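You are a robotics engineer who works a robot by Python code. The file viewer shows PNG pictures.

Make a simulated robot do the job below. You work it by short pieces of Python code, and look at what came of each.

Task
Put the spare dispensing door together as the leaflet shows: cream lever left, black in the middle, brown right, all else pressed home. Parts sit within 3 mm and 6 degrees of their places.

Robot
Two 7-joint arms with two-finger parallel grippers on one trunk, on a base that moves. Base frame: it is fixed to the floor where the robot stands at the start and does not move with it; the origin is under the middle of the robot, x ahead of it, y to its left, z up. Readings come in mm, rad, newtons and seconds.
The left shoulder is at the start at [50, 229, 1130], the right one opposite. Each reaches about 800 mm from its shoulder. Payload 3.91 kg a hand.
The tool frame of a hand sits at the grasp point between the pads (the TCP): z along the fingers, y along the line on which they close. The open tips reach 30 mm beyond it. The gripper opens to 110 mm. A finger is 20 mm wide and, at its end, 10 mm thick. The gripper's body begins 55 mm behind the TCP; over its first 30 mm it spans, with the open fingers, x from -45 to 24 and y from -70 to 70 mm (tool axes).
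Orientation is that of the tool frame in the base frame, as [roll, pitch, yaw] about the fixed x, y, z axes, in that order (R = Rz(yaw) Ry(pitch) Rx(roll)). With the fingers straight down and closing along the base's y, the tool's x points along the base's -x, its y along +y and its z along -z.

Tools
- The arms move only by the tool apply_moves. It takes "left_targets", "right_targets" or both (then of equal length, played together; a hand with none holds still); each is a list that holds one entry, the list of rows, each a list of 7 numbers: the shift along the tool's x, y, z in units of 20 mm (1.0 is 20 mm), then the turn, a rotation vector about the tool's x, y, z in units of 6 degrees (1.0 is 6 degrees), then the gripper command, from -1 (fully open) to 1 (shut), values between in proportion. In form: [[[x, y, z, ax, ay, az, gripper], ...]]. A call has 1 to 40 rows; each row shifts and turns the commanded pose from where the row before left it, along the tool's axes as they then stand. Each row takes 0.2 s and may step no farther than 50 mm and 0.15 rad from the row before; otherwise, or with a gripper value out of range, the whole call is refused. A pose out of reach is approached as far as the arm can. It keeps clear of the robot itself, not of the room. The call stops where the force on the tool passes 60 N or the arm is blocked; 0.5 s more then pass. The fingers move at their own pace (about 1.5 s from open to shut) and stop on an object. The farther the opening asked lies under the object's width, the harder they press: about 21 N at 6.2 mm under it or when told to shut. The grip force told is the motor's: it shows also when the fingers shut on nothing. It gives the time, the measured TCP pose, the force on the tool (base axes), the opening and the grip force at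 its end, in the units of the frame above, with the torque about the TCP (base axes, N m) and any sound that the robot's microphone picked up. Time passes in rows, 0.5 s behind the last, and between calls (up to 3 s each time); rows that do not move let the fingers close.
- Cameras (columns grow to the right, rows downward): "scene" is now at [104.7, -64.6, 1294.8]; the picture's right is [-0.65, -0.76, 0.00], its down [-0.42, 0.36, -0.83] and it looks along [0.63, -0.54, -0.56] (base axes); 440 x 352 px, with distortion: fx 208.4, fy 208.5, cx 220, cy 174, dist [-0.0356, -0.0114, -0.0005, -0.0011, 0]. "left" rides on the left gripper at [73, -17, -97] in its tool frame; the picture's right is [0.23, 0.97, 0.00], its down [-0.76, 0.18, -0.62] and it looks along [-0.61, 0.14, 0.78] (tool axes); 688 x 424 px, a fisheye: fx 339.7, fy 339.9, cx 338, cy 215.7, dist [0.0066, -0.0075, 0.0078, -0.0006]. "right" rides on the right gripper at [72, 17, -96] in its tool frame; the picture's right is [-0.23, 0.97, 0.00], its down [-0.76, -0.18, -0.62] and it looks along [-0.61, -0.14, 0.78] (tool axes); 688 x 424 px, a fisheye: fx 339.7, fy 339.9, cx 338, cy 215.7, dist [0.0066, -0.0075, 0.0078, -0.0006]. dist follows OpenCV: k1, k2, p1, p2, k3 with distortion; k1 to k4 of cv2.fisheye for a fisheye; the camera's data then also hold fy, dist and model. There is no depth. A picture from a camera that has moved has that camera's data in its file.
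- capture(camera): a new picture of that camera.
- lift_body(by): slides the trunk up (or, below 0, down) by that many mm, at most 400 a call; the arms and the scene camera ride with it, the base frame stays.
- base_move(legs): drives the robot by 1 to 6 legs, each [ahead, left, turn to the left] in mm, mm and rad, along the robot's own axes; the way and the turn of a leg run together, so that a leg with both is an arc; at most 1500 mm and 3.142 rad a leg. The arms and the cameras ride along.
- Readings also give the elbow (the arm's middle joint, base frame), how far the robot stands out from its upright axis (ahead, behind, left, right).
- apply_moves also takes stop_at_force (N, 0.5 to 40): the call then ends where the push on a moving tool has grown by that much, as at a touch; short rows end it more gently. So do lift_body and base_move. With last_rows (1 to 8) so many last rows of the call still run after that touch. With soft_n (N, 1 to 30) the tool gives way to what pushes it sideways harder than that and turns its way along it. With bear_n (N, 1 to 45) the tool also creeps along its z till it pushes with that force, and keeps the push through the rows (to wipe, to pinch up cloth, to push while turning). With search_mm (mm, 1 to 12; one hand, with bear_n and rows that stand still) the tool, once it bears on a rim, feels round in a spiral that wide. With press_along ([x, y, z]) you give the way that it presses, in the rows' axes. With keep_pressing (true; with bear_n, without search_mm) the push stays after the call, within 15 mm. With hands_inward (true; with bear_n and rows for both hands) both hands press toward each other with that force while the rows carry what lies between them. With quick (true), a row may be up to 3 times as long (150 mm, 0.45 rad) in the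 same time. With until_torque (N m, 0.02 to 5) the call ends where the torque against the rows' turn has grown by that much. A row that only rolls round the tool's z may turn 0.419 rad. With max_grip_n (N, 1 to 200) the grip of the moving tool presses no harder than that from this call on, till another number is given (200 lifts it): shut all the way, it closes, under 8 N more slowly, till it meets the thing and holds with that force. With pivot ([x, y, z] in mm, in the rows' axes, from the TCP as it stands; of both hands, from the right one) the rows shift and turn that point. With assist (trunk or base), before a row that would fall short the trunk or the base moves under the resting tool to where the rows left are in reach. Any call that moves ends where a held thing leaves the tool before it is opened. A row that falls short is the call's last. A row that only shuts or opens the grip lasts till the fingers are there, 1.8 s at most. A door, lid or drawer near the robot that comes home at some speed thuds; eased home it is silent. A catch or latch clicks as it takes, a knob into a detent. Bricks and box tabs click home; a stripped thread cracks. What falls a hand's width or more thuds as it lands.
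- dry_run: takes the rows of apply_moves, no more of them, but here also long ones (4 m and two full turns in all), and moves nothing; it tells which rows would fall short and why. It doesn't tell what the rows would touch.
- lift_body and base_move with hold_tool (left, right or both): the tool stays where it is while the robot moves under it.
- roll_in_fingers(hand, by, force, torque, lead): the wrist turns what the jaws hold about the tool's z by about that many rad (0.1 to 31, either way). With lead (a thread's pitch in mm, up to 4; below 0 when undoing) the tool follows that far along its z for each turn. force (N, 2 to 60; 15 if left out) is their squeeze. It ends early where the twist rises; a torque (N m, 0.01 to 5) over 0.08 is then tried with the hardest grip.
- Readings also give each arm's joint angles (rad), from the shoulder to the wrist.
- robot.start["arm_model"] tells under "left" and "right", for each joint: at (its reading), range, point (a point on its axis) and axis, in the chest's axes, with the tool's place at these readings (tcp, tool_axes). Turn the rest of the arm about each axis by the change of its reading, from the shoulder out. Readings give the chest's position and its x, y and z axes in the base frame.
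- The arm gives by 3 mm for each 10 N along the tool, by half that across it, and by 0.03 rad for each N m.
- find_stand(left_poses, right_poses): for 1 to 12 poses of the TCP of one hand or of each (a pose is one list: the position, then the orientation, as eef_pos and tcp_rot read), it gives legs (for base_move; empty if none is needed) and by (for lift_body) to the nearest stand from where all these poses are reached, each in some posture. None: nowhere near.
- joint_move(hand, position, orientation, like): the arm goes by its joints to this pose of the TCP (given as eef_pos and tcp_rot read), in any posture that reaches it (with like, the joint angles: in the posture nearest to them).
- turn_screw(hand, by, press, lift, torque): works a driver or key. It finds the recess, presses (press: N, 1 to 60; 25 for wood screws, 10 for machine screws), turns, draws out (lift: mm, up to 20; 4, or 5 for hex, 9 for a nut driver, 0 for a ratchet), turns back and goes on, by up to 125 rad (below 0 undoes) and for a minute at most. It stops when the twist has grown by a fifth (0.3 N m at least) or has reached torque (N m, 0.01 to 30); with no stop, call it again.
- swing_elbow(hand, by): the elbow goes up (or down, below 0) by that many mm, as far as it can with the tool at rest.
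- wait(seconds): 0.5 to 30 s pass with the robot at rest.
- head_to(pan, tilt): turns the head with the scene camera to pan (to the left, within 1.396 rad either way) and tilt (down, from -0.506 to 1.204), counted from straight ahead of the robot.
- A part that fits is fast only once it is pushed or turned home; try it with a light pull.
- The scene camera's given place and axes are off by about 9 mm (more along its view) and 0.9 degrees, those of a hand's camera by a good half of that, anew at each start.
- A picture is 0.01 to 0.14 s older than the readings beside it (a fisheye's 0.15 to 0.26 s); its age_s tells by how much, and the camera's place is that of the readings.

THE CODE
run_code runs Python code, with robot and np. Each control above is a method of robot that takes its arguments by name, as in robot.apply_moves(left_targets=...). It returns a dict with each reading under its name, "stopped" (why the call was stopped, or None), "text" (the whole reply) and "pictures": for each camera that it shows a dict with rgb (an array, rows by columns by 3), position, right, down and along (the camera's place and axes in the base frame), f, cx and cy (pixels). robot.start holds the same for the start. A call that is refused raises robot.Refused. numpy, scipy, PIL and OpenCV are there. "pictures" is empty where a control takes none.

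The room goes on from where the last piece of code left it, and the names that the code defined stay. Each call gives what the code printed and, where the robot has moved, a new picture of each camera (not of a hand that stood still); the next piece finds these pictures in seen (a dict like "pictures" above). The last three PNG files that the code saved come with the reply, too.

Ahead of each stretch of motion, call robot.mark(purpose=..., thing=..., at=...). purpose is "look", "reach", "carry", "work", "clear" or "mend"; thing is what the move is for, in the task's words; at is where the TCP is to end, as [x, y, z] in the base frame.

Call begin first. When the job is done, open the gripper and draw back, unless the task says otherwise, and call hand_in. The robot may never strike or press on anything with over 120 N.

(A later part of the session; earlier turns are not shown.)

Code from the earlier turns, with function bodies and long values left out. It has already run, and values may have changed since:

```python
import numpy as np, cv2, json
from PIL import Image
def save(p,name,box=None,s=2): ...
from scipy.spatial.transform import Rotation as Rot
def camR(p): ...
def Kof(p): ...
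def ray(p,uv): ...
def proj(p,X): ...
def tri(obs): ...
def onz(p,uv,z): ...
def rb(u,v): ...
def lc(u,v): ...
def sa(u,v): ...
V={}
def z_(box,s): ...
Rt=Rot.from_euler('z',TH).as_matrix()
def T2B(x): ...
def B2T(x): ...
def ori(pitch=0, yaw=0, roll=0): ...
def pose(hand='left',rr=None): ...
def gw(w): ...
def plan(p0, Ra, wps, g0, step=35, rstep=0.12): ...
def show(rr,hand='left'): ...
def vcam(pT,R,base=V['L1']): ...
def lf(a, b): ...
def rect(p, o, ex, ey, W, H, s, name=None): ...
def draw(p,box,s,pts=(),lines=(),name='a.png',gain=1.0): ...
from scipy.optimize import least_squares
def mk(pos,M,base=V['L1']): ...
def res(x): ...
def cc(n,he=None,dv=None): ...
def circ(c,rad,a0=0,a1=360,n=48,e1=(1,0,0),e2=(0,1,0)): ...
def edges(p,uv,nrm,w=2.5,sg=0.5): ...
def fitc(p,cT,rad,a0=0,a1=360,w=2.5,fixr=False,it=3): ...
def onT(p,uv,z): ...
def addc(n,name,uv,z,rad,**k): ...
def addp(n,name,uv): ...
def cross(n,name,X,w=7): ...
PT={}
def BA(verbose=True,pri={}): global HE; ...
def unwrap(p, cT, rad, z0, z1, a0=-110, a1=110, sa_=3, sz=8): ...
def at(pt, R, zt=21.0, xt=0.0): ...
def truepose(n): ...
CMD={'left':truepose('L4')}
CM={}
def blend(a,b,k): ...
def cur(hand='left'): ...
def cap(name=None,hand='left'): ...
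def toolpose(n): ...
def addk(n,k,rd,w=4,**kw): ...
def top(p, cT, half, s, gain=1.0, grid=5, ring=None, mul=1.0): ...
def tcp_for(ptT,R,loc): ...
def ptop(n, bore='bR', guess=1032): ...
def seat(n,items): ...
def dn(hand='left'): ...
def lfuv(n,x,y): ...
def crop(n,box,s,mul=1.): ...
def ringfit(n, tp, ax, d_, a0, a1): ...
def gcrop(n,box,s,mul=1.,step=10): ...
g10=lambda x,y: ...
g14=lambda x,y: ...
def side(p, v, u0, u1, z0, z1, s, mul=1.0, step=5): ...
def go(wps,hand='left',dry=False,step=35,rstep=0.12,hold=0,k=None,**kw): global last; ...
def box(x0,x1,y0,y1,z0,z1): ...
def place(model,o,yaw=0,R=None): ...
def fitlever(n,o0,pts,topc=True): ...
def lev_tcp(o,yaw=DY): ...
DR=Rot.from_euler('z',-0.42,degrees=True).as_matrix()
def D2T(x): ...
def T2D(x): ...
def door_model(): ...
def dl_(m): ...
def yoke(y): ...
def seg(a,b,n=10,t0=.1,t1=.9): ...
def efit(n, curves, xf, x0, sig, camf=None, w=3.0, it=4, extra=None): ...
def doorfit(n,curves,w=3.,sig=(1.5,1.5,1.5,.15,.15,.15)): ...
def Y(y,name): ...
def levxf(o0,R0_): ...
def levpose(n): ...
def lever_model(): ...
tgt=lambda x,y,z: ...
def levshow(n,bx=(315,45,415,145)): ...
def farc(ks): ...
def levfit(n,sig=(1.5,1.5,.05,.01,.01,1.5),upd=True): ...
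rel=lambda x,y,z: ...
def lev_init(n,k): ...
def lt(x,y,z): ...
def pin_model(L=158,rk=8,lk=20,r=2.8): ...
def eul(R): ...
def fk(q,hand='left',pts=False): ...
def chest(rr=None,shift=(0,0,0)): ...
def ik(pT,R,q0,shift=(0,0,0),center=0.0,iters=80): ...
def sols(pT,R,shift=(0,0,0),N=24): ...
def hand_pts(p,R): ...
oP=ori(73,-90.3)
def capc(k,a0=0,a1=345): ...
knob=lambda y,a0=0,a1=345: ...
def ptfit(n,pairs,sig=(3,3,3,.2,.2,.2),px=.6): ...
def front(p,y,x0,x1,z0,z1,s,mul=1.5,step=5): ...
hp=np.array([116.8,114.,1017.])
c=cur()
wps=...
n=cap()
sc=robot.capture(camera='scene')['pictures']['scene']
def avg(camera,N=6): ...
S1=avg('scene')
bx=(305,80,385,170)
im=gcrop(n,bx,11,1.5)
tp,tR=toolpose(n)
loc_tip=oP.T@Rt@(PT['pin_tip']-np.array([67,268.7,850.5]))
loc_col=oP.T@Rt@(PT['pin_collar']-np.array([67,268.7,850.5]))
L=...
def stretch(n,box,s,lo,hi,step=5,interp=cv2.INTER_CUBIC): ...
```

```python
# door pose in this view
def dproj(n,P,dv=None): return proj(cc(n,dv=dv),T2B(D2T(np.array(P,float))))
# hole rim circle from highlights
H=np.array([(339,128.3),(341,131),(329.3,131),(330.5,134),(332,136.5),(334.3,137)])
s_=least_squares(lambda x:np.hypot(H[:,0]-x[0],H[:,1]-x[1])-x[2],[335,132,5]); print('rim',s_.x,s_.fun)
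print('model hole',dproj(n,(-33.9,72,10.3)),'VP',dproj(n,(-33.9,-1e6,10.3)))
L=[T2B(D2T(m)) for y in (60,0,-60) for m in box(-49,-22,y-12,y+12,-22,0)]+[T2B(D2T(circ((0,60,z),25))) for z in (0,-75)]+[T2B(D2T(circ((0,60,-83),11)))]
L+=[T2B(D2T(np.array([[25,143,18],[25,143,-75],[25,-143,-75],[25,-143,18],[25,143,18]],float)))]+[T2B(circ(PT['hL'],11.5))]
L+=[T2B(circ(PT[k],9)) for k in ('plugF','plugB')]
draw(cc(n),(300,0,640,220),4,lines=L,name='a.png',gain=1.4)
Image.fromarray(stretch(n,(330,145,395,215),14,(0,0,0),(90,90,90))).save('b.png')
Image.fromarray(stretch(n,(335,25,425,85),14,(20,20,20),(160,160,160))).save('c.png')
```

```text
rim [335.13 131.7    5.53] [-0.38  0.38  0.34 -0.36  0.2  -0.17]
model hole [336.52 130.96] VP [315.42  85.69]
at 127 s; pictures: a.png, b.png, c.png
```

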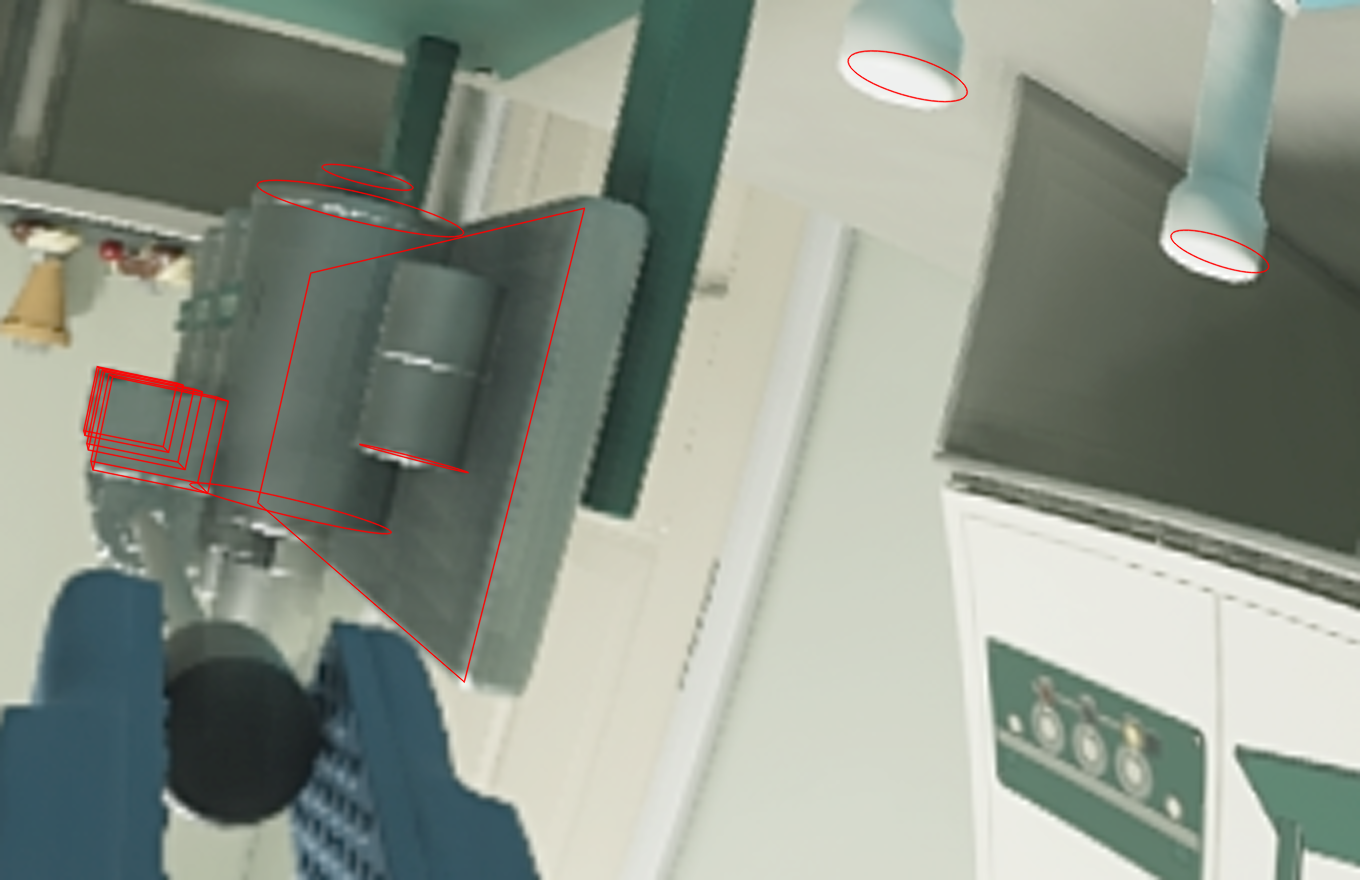

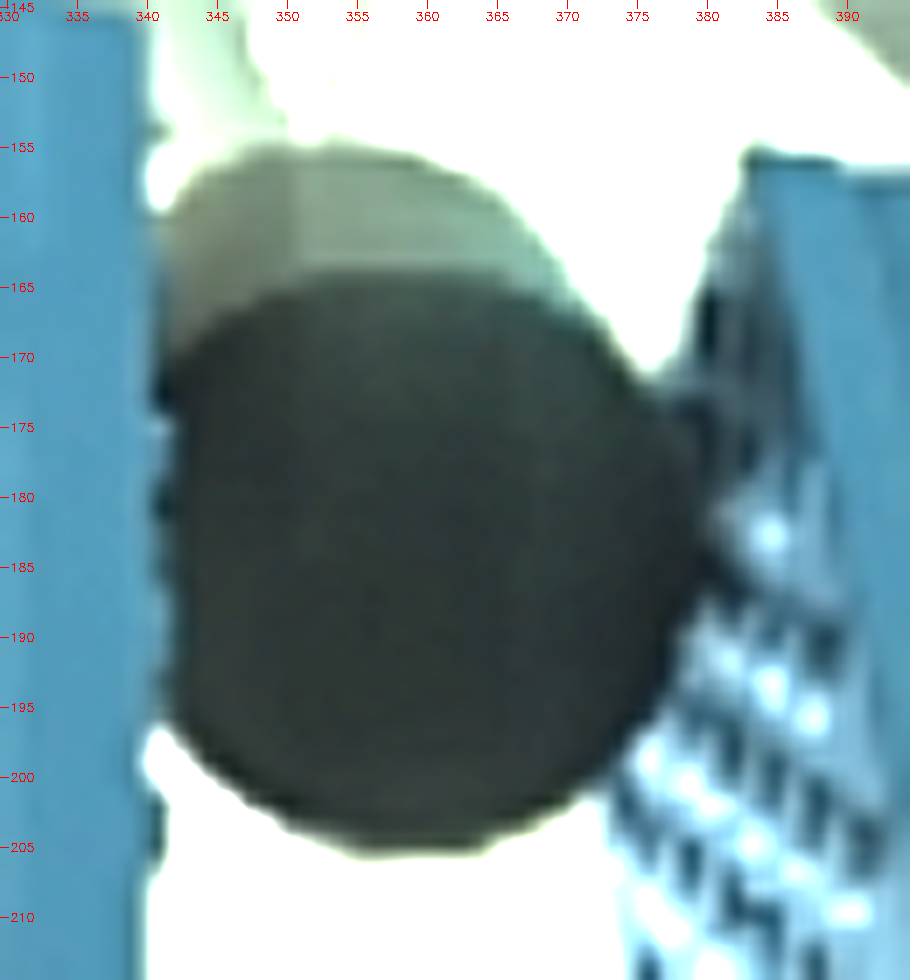

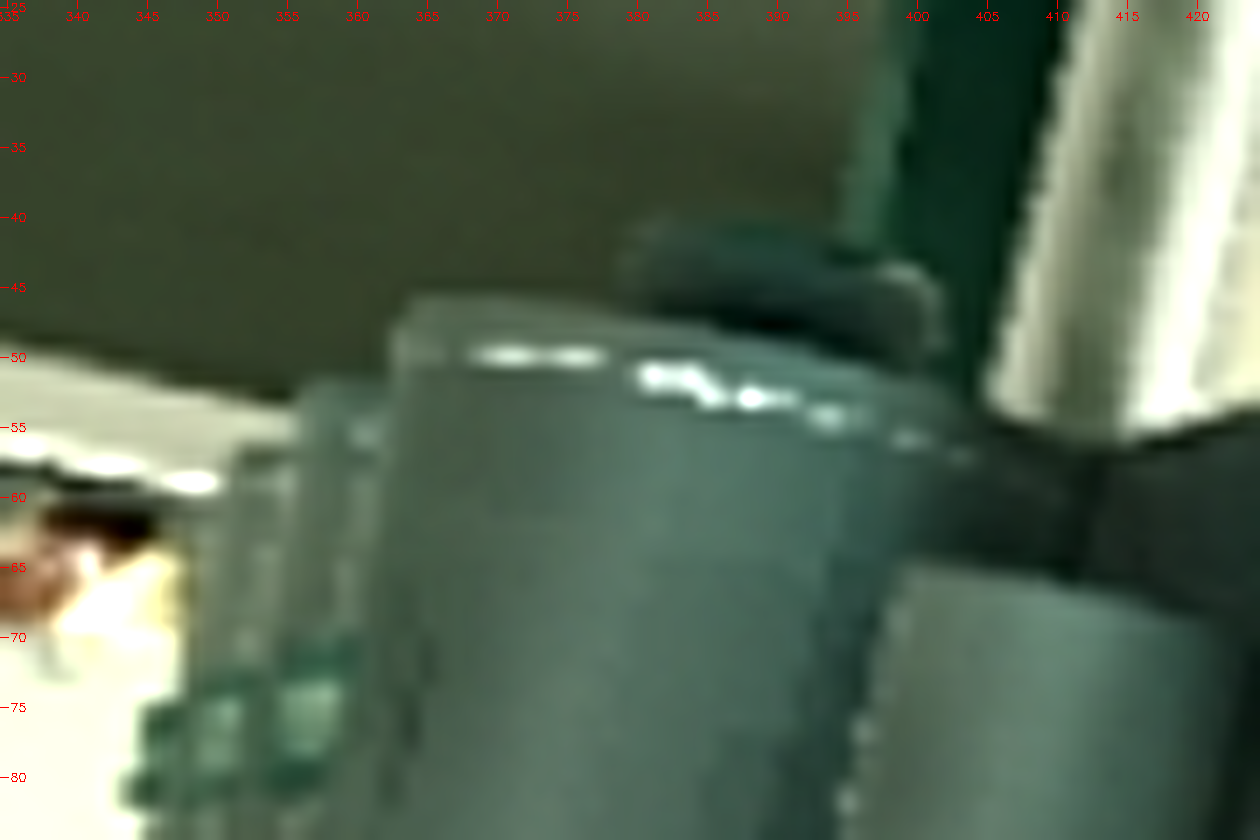

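```python
ptfit(n,[(D2T((-33.9,72,10.3)),(335.2,131.7)),(D2T((0,60,-84)),(390.3,44.0)),(PT['plugF']-[0,0,.5],(525.3,19.5)),(PT['plugB']-[0,0,.5],(603.3,62.8))],sig=(2,1.5,2,.15,.15,.15))
c=cc(n); tp,tR=truepose(n); print('true tool',B2T(tp))
# knob rear face circle: fit in tool frame
ax0=(loc_tip-loc_col)/np.linalg.norm(loc_tip-loc_col); e1=np.array([0,1.,0]); e2=np.cross(ax0,e1)
rear0=loc_col-18.5*ax0
curves=[circ(rear0,8.4,a0,a1,16,e1=e1,e2=e2) for a0,a1 in ((30,130),(200,330))]
x=efit(n,curves+[circ(loc_col,8.4,215,330,16,e1=e1,e2=e2)][:0],lambda x,A:tp+(A+x)@tR.T,np.zeros(3),(3,3,1.5),w=4)
rear=rear0+x; print('rear',rear0,rear, proj(c,tp+tR@rear))
L=[tp+(cv+x)@tR.T for cv in [circ(rear0,8.4,e1=e1,e2=e2),circ(loc_col,8.4,e1=e1,e2=e2)]]
Rw=tp+tR@rear
def pin_from(c,Rw,uv,Lg=173.):
    d=ray(c,uv); o=c['position']-Rw; b=o@d; t=-b+np.sqrt(b*b-(o@o-Lg**2)); return c['position']+t*d
for uv in ((335.5,130),(335.3,129.3),(336,130.5)):
    Tw=pin_from(c,Rw,uv); a=T2D(B2T(Rw)); b=T2D(B2T(Tw)); print(uv,'rear D',a,'tip D',b,'slope deg',np.degrees((b-a)[[0,2]]/173))
Tw=pin_from(c,Rw,(335.5,130)); ax=(Tw-Rw)/173
def sil(c,A,B,r):
    nrm=np.cross(B-A,A-c['position']); nrm/=np.linalg.norm(nrm); return [seg(A+s*r*nrm,B+s*r*nrm,20,0,1) for s in (-1,1)]
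L+=sil(c,Rw+18.5*ax,Tw,3)+[T2B(D2T(circ((-33.9,72,10.3),r,e2=(0,0,1)))) for r in (3.6,5)]
draw(c,(318,112,388,212),10,lines=L,name='a.png',gain=1.8)
```

```text
L44 dv [ 0.66  0.02 -1.12  0.01  0.02  0.06] res [ 0.2  0.3  0.2 -0.2 -0.2 -0.2  0.   0.1]
true tool [ 115.41  111.33 1010.81]
L44 efit [ 0.53 -1.09 -5.04] res [-0.1, -0.3]
rear [ 3.19  0.08 17.04] [ 3.72 -1.01 12.01] [358.72 184.84]
(335.5, 130) rear D [-37.37 263.26   4.86] tip D [-35.69  90.23   6.35] slope deg [0.56 0.49]
(335.3, 129.3) rear D [-37.37 263.26   4.86] tip D [-35.99  90.22   5.78] slope deg [0.46 0.3 ]
(336, 130.5) rear D [-37.37 263.26   4.86] tip D [-35.17  90.24   6.7 ] slope deg [0.73 0.61]
at 127 s; pictures: a.png
```

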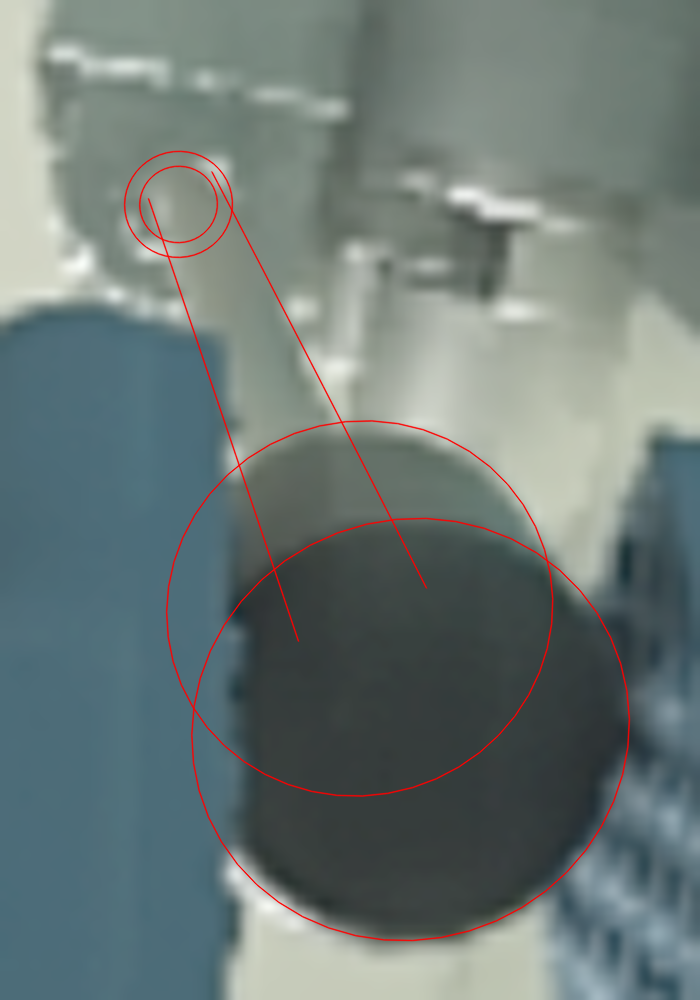

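```python
def turnD(R,rx=0,ry=0,rz=0): return Rot.from_rotvec(np.radians(Rt@DR@np.array([rx,ry,rz],float))).as_matrix()@R
c0_=cur(); R1=turnD(CMD['left'][1],rx=.3,rz=-.35)
robot.mark(purpose='carry',thing='pin',at=T2B(rel(2.4,-8,3.9)).tolist())
go([(rel(2.4,-8,3.9),R1,None,5)],hold=1,k=0)
n=cap(); CM.pop(n,None); V[n]=avg('left',10)
Image.fromarray(stretch(n,(318,112,362,162),20,(45,55,50),(130,140,130))).save('a.png')
V['S1']=avg('scene'); Image.fromarray(gcrop('S1',(230,160,360,225),9,1.2)).save('s.png')
```

```text
t 128.0 stop: None | T [ 117.07  103.43 1015.3 ] z [-0.015, -0.955, -0.297] y [1.0, -0.015, -0.002] | F(T) [ 1.02 -0.02 -0.4 ] M [ 0.04  0.02 -0.01] w 16.6 gf 21.1
   > left joints allow a turn about the tool's z of: [5.236, -1.92]
   err [-0.79 -1.12 -2.84] [ 0.06  0.14 -0.21] q [1.349, 0.946, -1.463, 1.724, -0.499, 0.845, 1.78] 3 rows
L45 tool [ 117.59  103.54 1016.86] cmd [ 117.87  104.55 1018.14]
at 128 s; pictures: scene, left, a.png, s.png
```

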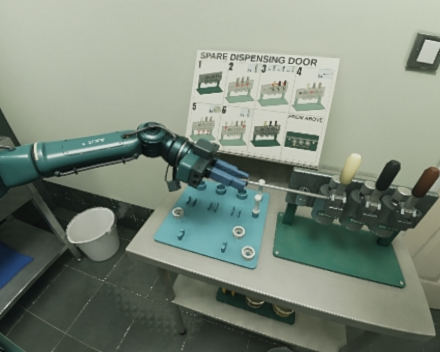

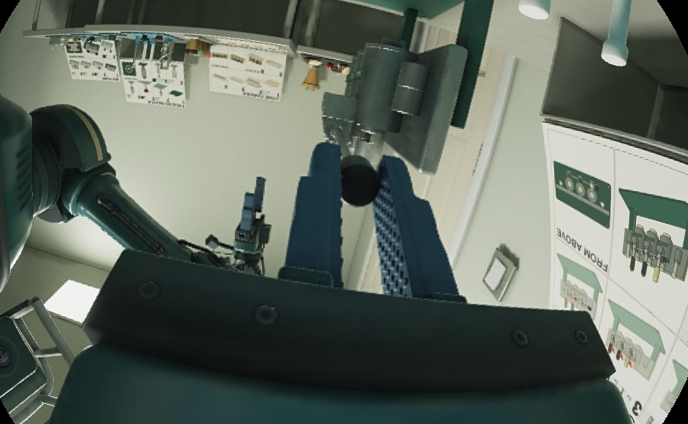

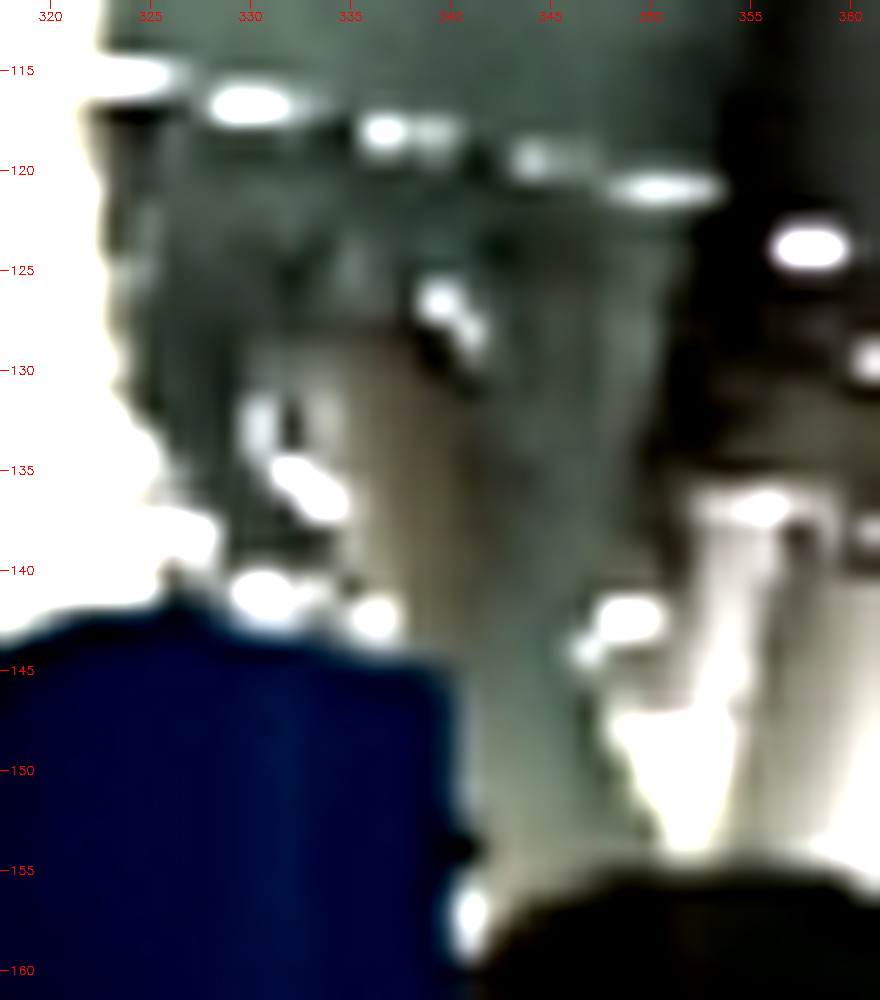

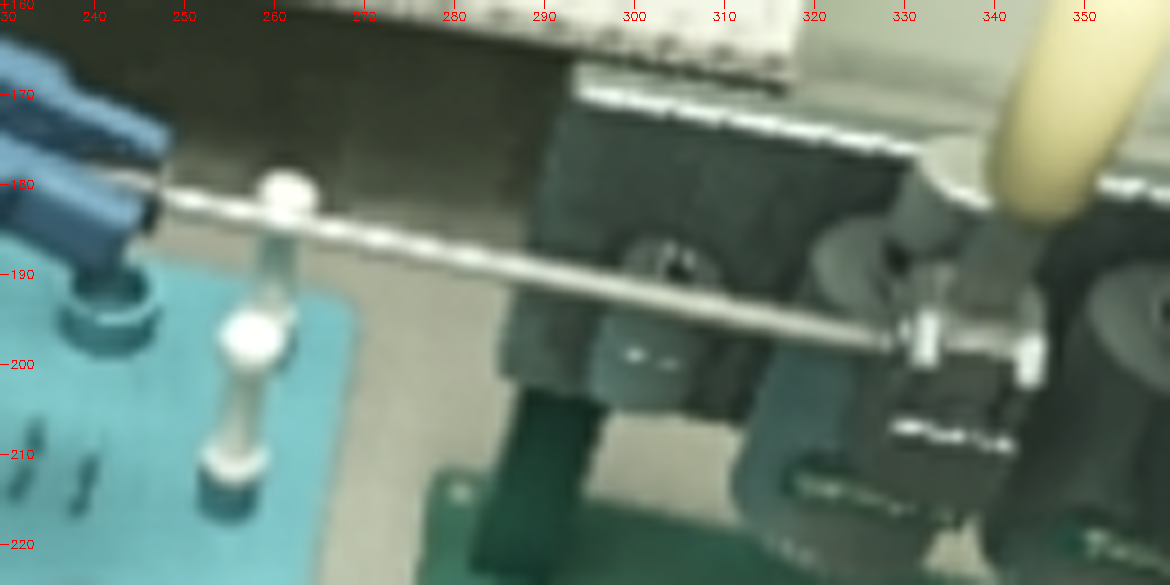

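```python
c0_=cur()
robot.mark(purpose='work',thing='pin',at=T2B(rel(.2,-58,.7)).tolist())
go([(rel(.2,-3,.7),None,None,3.2),(rel(.2,-15,.7),None,None,1.5),(rel(.2,-30,.7),None,None,3),(rel(.2,-58,.7),None,None,5)],k=0,stop_at_force=5)
n=cap(); CM.pop(n,None); V[n]=avg('left',6)
Image.fromarray(stretch(n,(310,85,400,215),7,(10,10,10),(150,160,150),step=10)).save('a.png')
V['S1']=avg('scene'); Image.fromarray(gcrop('S1',(260,150,430,235),8,1.2)).save('s.png')
```

```text
t 132.4 stop: None | T [ 117.76   44.91 1018.3 ] z [-0.011, -0.955, -0.295] y [1.0, -0.011, 0.0] | F(T) [-0.68  0.38 -1.5 ] M [ 0.16 -0.01  0.03] w 16.6 gf 20.5
   > left joints allow a turn about the tool's z of: [5.236, -2.094]
   err [ 0.12 -1.64 -0.54] [-0.06  0.01  0.01] q [1.382, 0.815, -1.497, 1.731, -0.552, 0.717, 1.862] 20 rows
L46 tool [ 118.27   45.84 1018.29] cmd [ 117.64   46.55 1018.84]
at 133 s; pictures: scene, left, a.png, s.png
```

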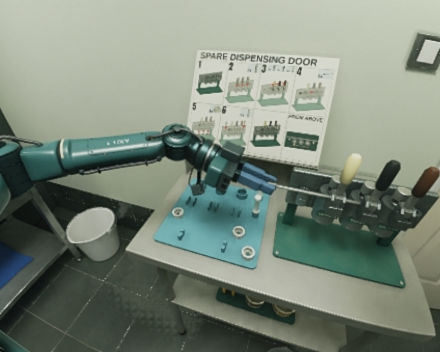

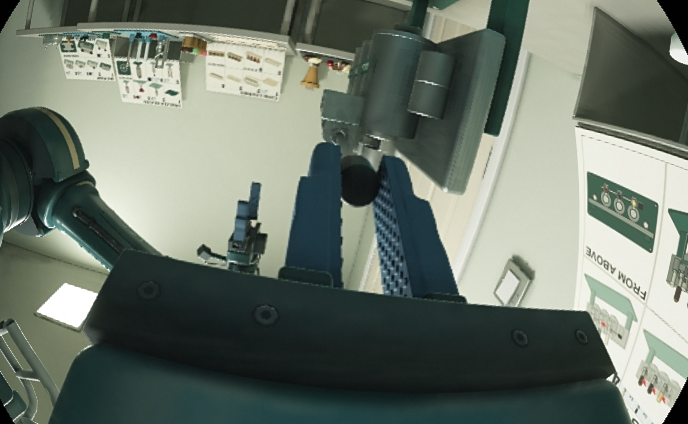

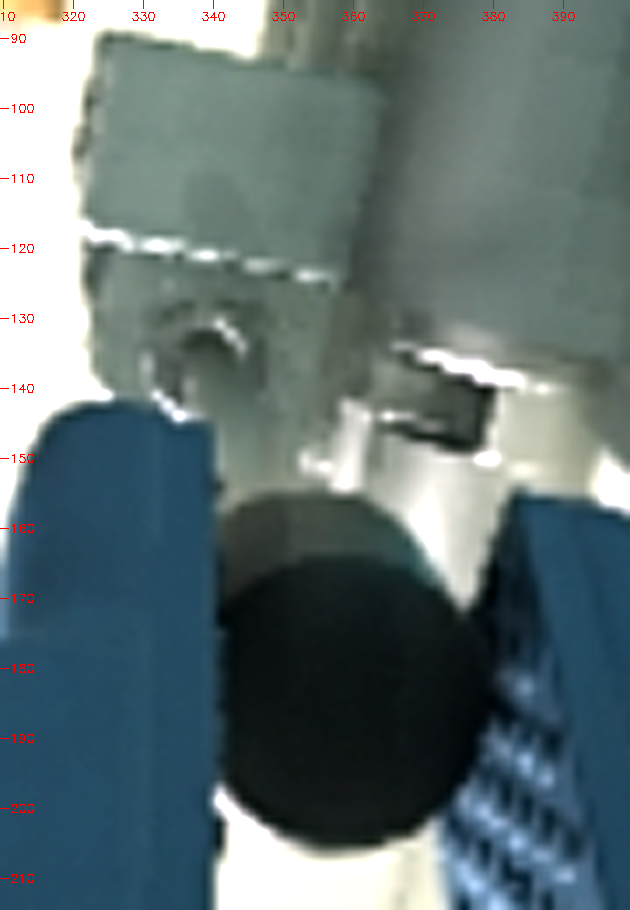

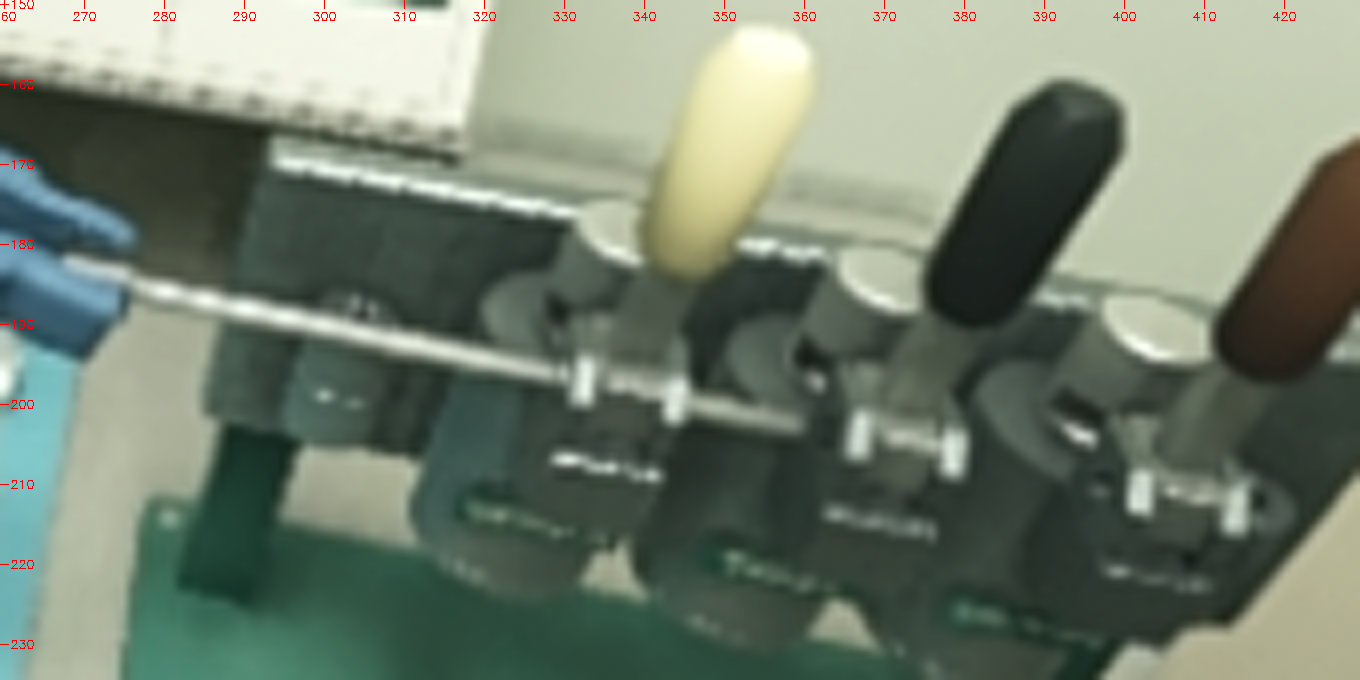

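```python
H=np.array([(340.5,130.6),(342.3,131.8),(343.8,134),(330.5,136),(331,139.5),(332.3,141.8),(335,143.7)])
s_=least_squares(lambda x:np.hypot(H[:,0]-x[0],H[:,1]-x[1])-x[2],[338,137,7]); print('rim',s_.x,s_.fun)
ptfit(n,[(D2T((-33.9,72,10.3)),s_.x[:2])],sig=(2,1.,2,.1,.1,.1))
c=cc(n); tp,tR=truepose(n); print('true tool',B2T(tp),T2D(B2T(tp)))
REAR=np.array([.9,0,18.]); d=ray(cc('L44'),(358.72,184.84)); t44,R44=truepose('L44'); o=R44.T@(cc('L44')['position']-t44); d=R44.T@d
for zz in (15,18):
    REAR=o+d*(zz-o[2])/d[2]; print(REAR,'rear D',T2D(B2T(tp+tR@REAR)))
```

```text
rim [337.51 137.04   7.06] [ 0.04  0.04 -0.08  0.03 -0.09  0.    0.06]
L46 dv [ 0.23 -0.05 -1.34  0.01 -0.    0.  ] res [ 0.  -0.1]
true tool [ 119.13   45.13 1016.4 ] [-32.19 207.5   17.5 ]
[ 1.86 -0.37 15.  ] rear D [-32.6  193.73  11.28]
[-0.01  0.27 18.  ] rear D [-31.97 190.31  12.17]
at 133 s; pictures: none, as the robot has not moved
```

```python
c0_=cur(); dx,dz=-1.2,-1.4
robot.mark(purpose='work',thing='pin',at=T2B(rel(dx,-102,dz)).tolist())
go([(rel(dx,-3,dz),None,None,2),(rel(dx,-17,dz),None,None,2.1),(rel(dx,-32,dz),None,None,3.8),(rel(dx,-62,dz),None,None,5),(rel(dx,-78,dz),None,None,2.3),(rel(dx,-93,dz),None,None,3.8),(rel(dx,-102,dz),None,None,1.5)],k=0,stop_at_force=6)
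n=cap(); CM.pop(n,None); V[n]=avg('left',6)
Image.fromarray(stretch(n,(290,60,470,240),5,(10,10,10),(150,160,150),step=10)).save('a.png')
V['S1']=avg('scene'); Image.fromarray(gcrop('S1',(270,150,440,235),8,1.2)).save('s.png')
```

```text
t 135.5 stop: stopped in row 12 (left hand): the force on the tool changed by as much as was asked; the commanded pose now lies on the row's line, as far along as the tool got | T [ 115.07   25.62 1015.8 ] z [-0.006, -0.956, -0.292] y [1.0, -0.006, 0.0] | F(T) [ 0.21  0.55 -0.2 ] M [-0.02 -0.02  0.02] w 16.6 gf 21.3
   > left joints allow a turn about the tool's z of: [5.236, -2.094]
   > stopped in row 12 (left hand): the force on the tool changed by as much as was asked; the commanded pose now lies on the row's line, as far along as the tool got
   err [-0.62 81.05 -1.64] [-0.23  0.01  0.29] q [1.384, 0.775, -1.513, 1.742, -0.569, 0.658, 1.883] 36 rows
L47 tool [ 115.85   25.52 1015.7 ] cmd [ 115.07   25.62 1015.8 ]
at 135 s; pictures: scene, left, a.png, s.png
```

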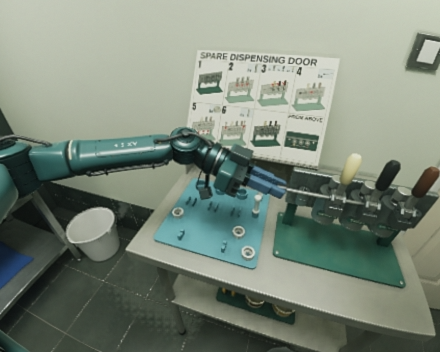

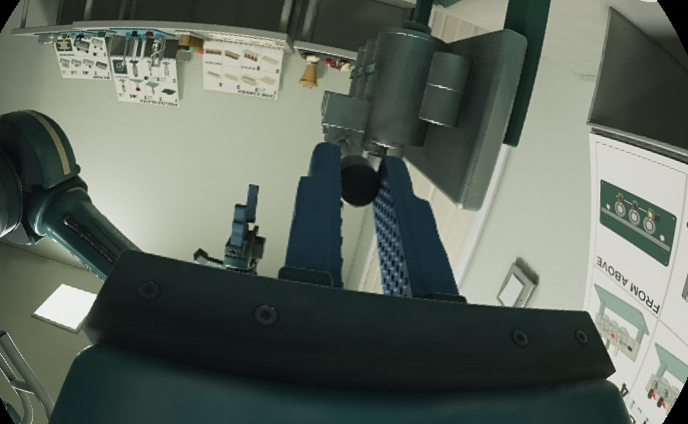

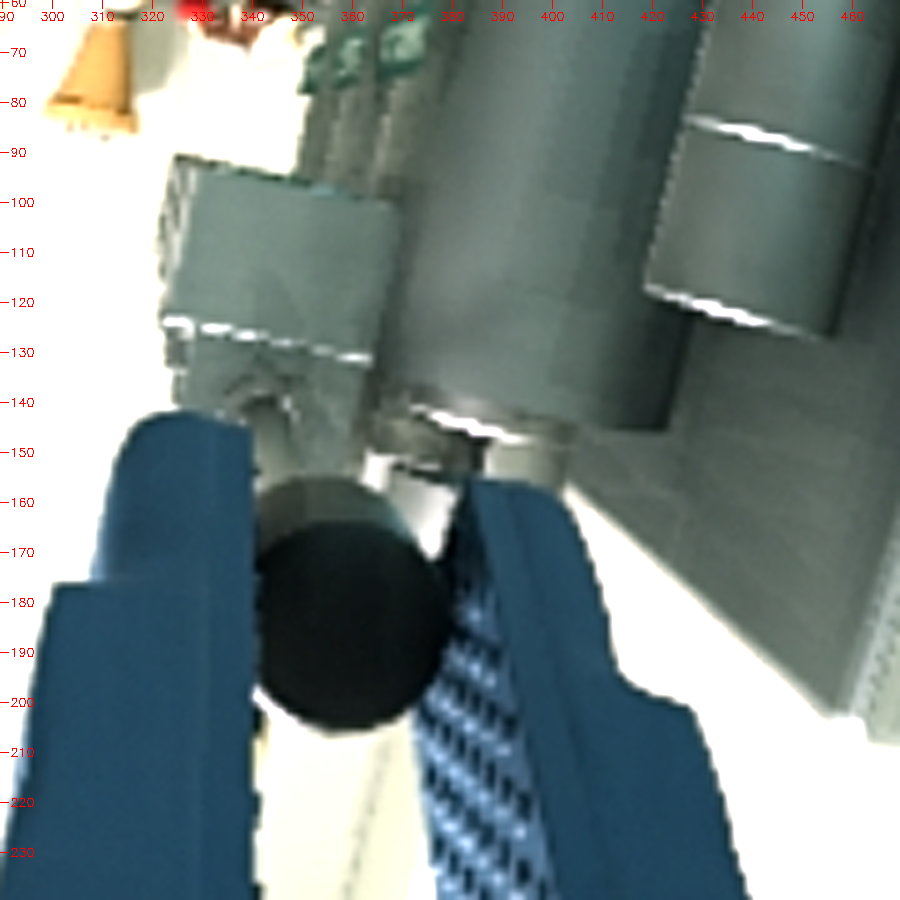

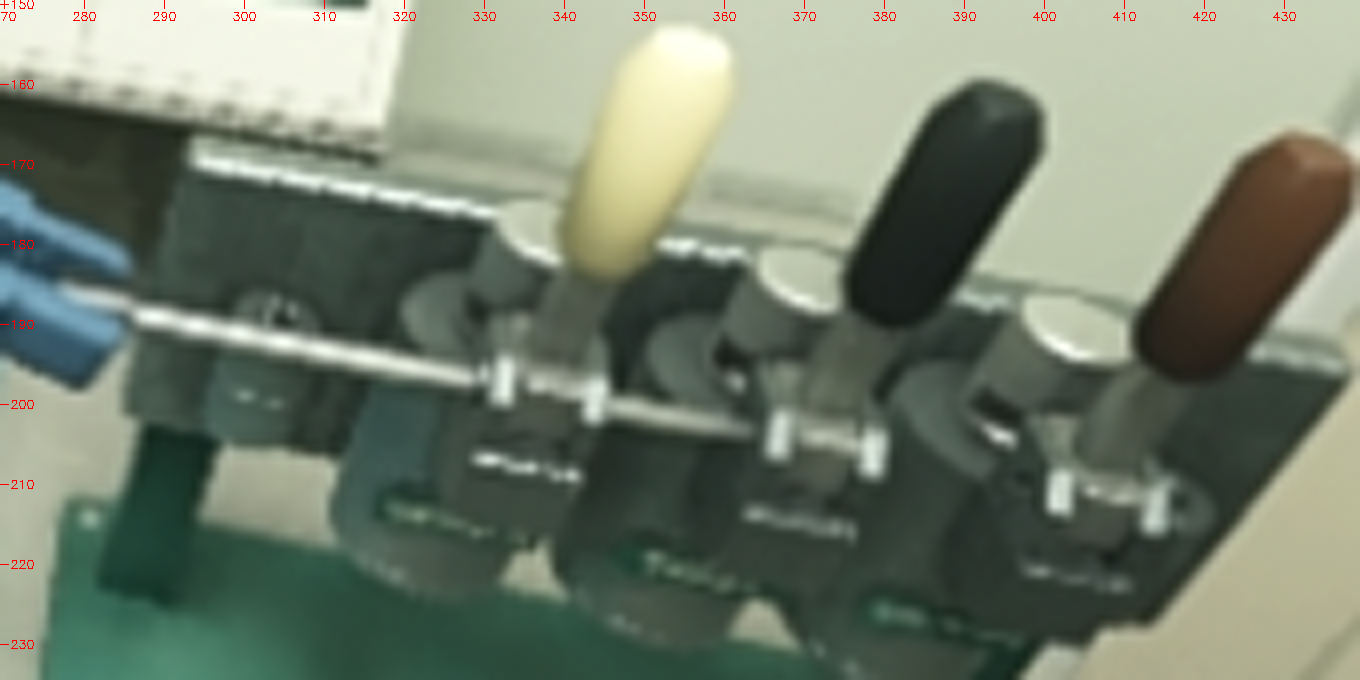

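```python
V[n]=avg('left',10)
Image.fromarray(stretch(n,(318,112,372,162),18,(35,45,40),(150,160,150))).save('a.png')
Image.fromarray(stretch('L46',(318,112,372,162),18,(35,45,40),(150,160,150))).save('b.png')
V['S1']=avg('scene',10); Image.fromarray(stretch('S1',(320,180,425,220),13,(20,20,20),(200,200,200))).save('s.png')
```

```text
at 135 s; pictures: a.png, b.png, s.png
```

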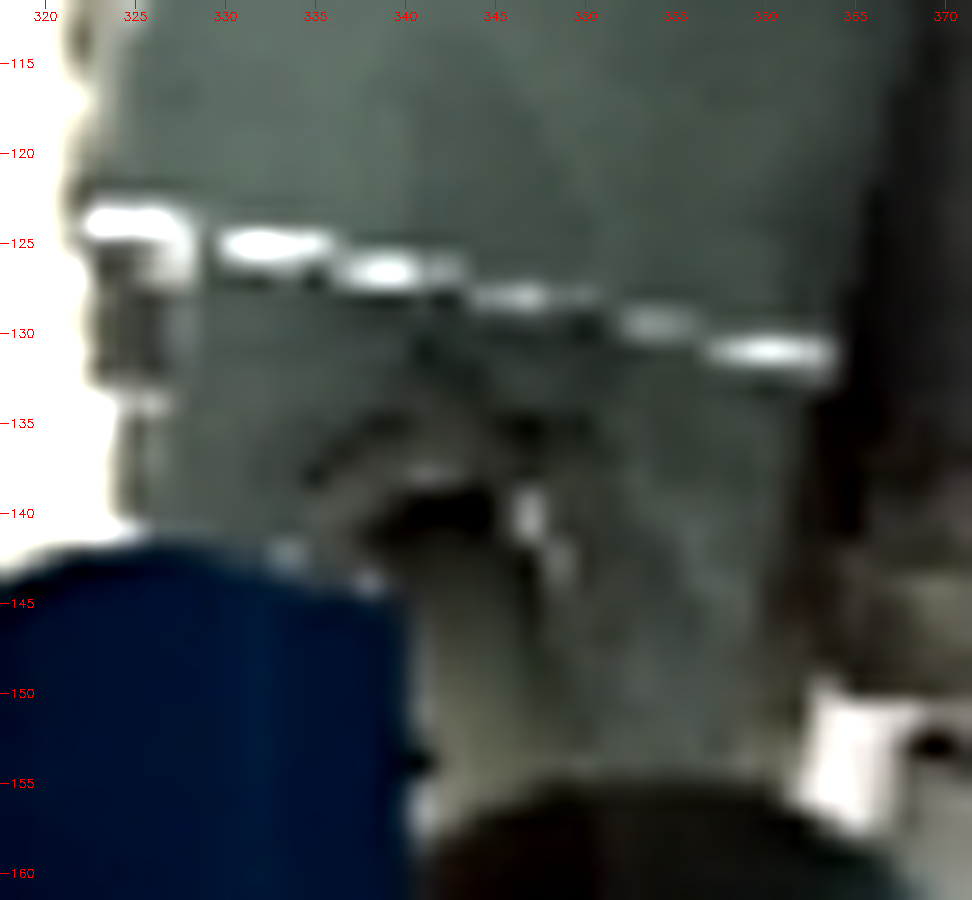

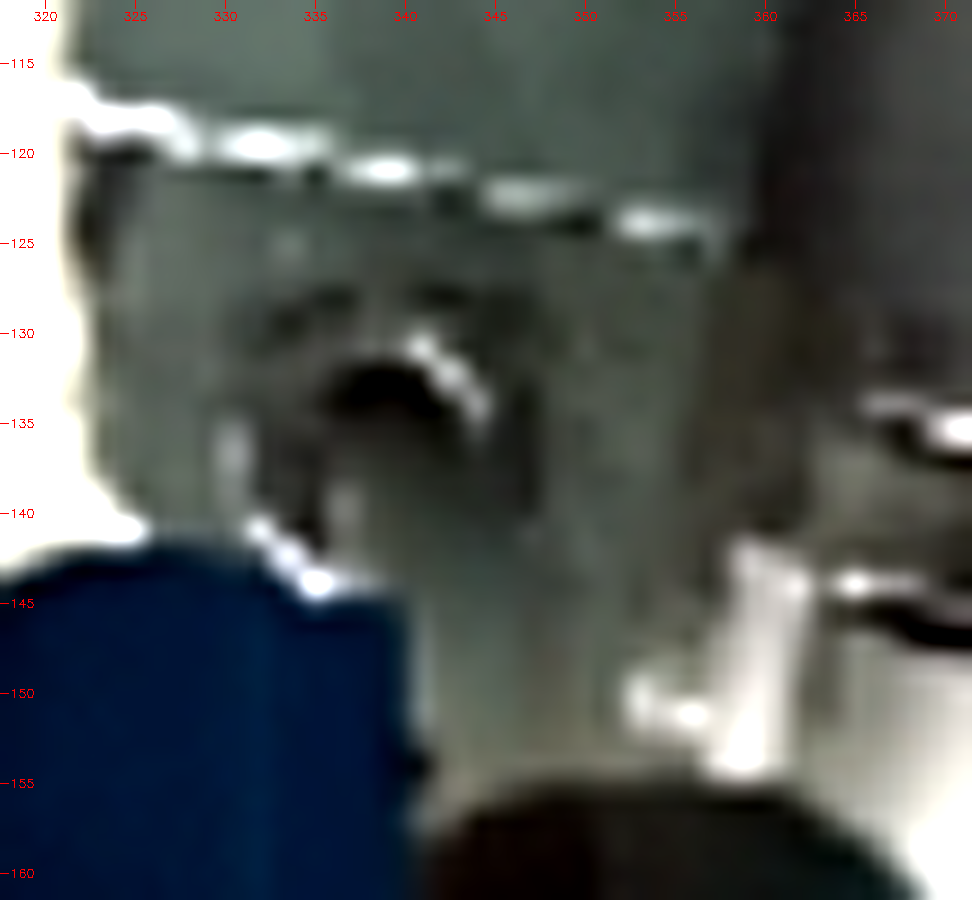

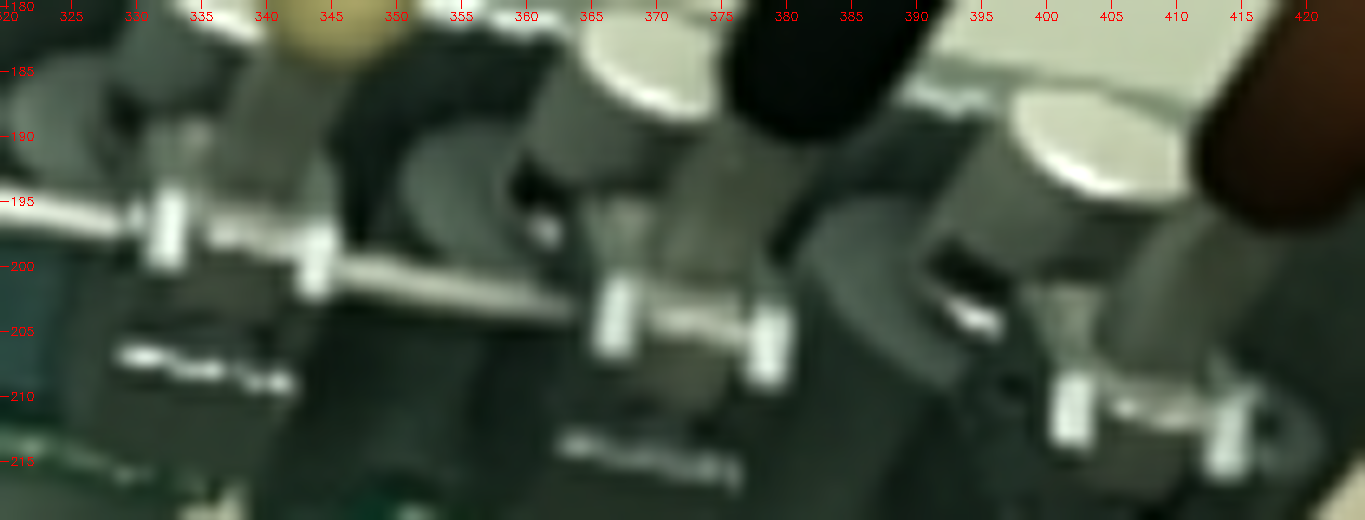

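```python
for m,uv in (('L46',(338.3,137.)),('L47',(341.6,144.2))):
    ptfit(m,[(D2T((-33.9,72,10.3)),uv)],sig=(2,1.,2,.1,.1,.1))
    c=cc(m); tp,tR=truepose(m); print('true tool',B2T(tp),T2D(B2T(tp)))
    for zz in (15,18):
        REAR=o+d*(zz-o[2])/d[2]; print('  rear D',T2D(B2T(tp+tR@REAR)))
L=[T2B(D2T(m)) for m in yoke(60)]+[T2B(D2T(circ((-33.9,72,10.3),r,e2=(0,0,1)))) for r in (6.5,)]+[T2B(D2T(circ((0,60,z),25))) for z in (0,-75)]
draw(cc(n),(310,85,430,175),9,lines=L,name='a.png',gain=1.8)
```

```text
L46 dv [-0.3  -0.03 -1.19  0.01 -0.   -0.  ] res [-0.  -0.1]
true tool [ 118.61   45.05 1016.55] [-32.71 207.42  17.65]
  rear D [-33.12 193.65  11.42]
  rear D [-32.49 190.23  12.32]
L47 dv [-0.13 -0.04 -1.35  0.01 -0.   -0.  ] res [ 0.  -0.1]
true tool [ 116.5    25.37 1014.26] [-34.67 187.72  15.36]
  rear D [-35.03 173.92   9.18]
  rear D [-34.39 170.5   10.09]
at 135 s; pictures: a.png
```

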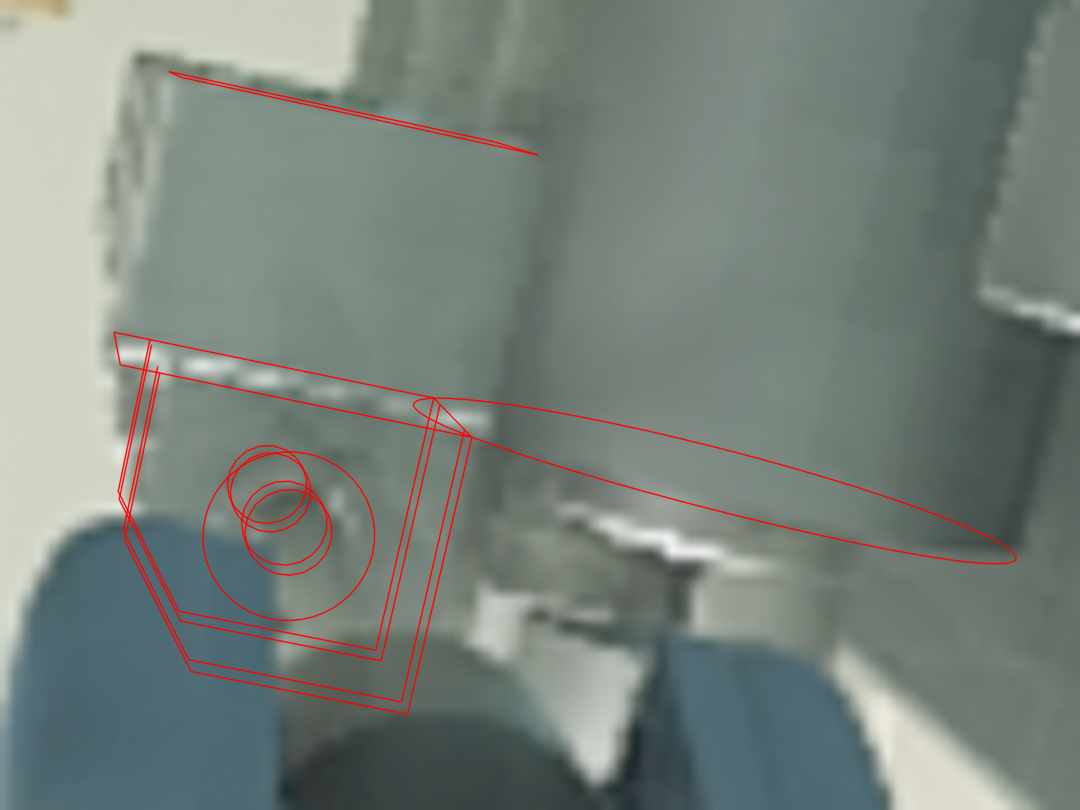

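```python
c0_=cur(); dx,dz=.5,.4
robot.mark(purpose='work',thing='pin',at=T2B(rel(dx,-80,dz)).tolist())
go([(rel(dx,-2,dz),None,None,1.1),(rel(dx,-12,dz),None,None,1.5),(rel(dx,-42,dz),None,None,4.3),(rel(dx,-72,dz),None,None,2),(rel(dx,-80,dz),None,None,1.4)],k=0,stop_at_force=13)
n=cap(); CM.pop(n,None); V[n]=avg('left',6)
Image.fromarray(stretch(n,(290,60,470,240),5,(10,10,10),(150,160,150),step=10)).save('a.png')
V['S1']=avg('scene'); Image.fromarray(gcrop('S1',(270,150,440,235),8,1.2)).save('s.png')
```

```text
t 143.4 stop: None | T [ 116.41  -50.98 1016.  ] z [-0.008, -0.954, -0.298] y [1.0, -0.008, -0.0] | F(T) [ 0.23  7.67 -0.8 ] M [-0.    0.01 -0.05] w 16.6 gf 20.7
   > left joints allow a turn about the tool's z of: [5.411, -2.269]
   err [ 1.42  3.4  -0.2 ] [0.11 0.02 0.17] q [1.442, 0.567, -1.583, 1.679, -0.616, 0.522, 1.979] 37 rows
L48 tool [ 117.31  -51.32 1015.64] cmd [ 114.99  -54.39 1016.2 ]
at 143 s; pictures: scene, left, a.png, s.png
```

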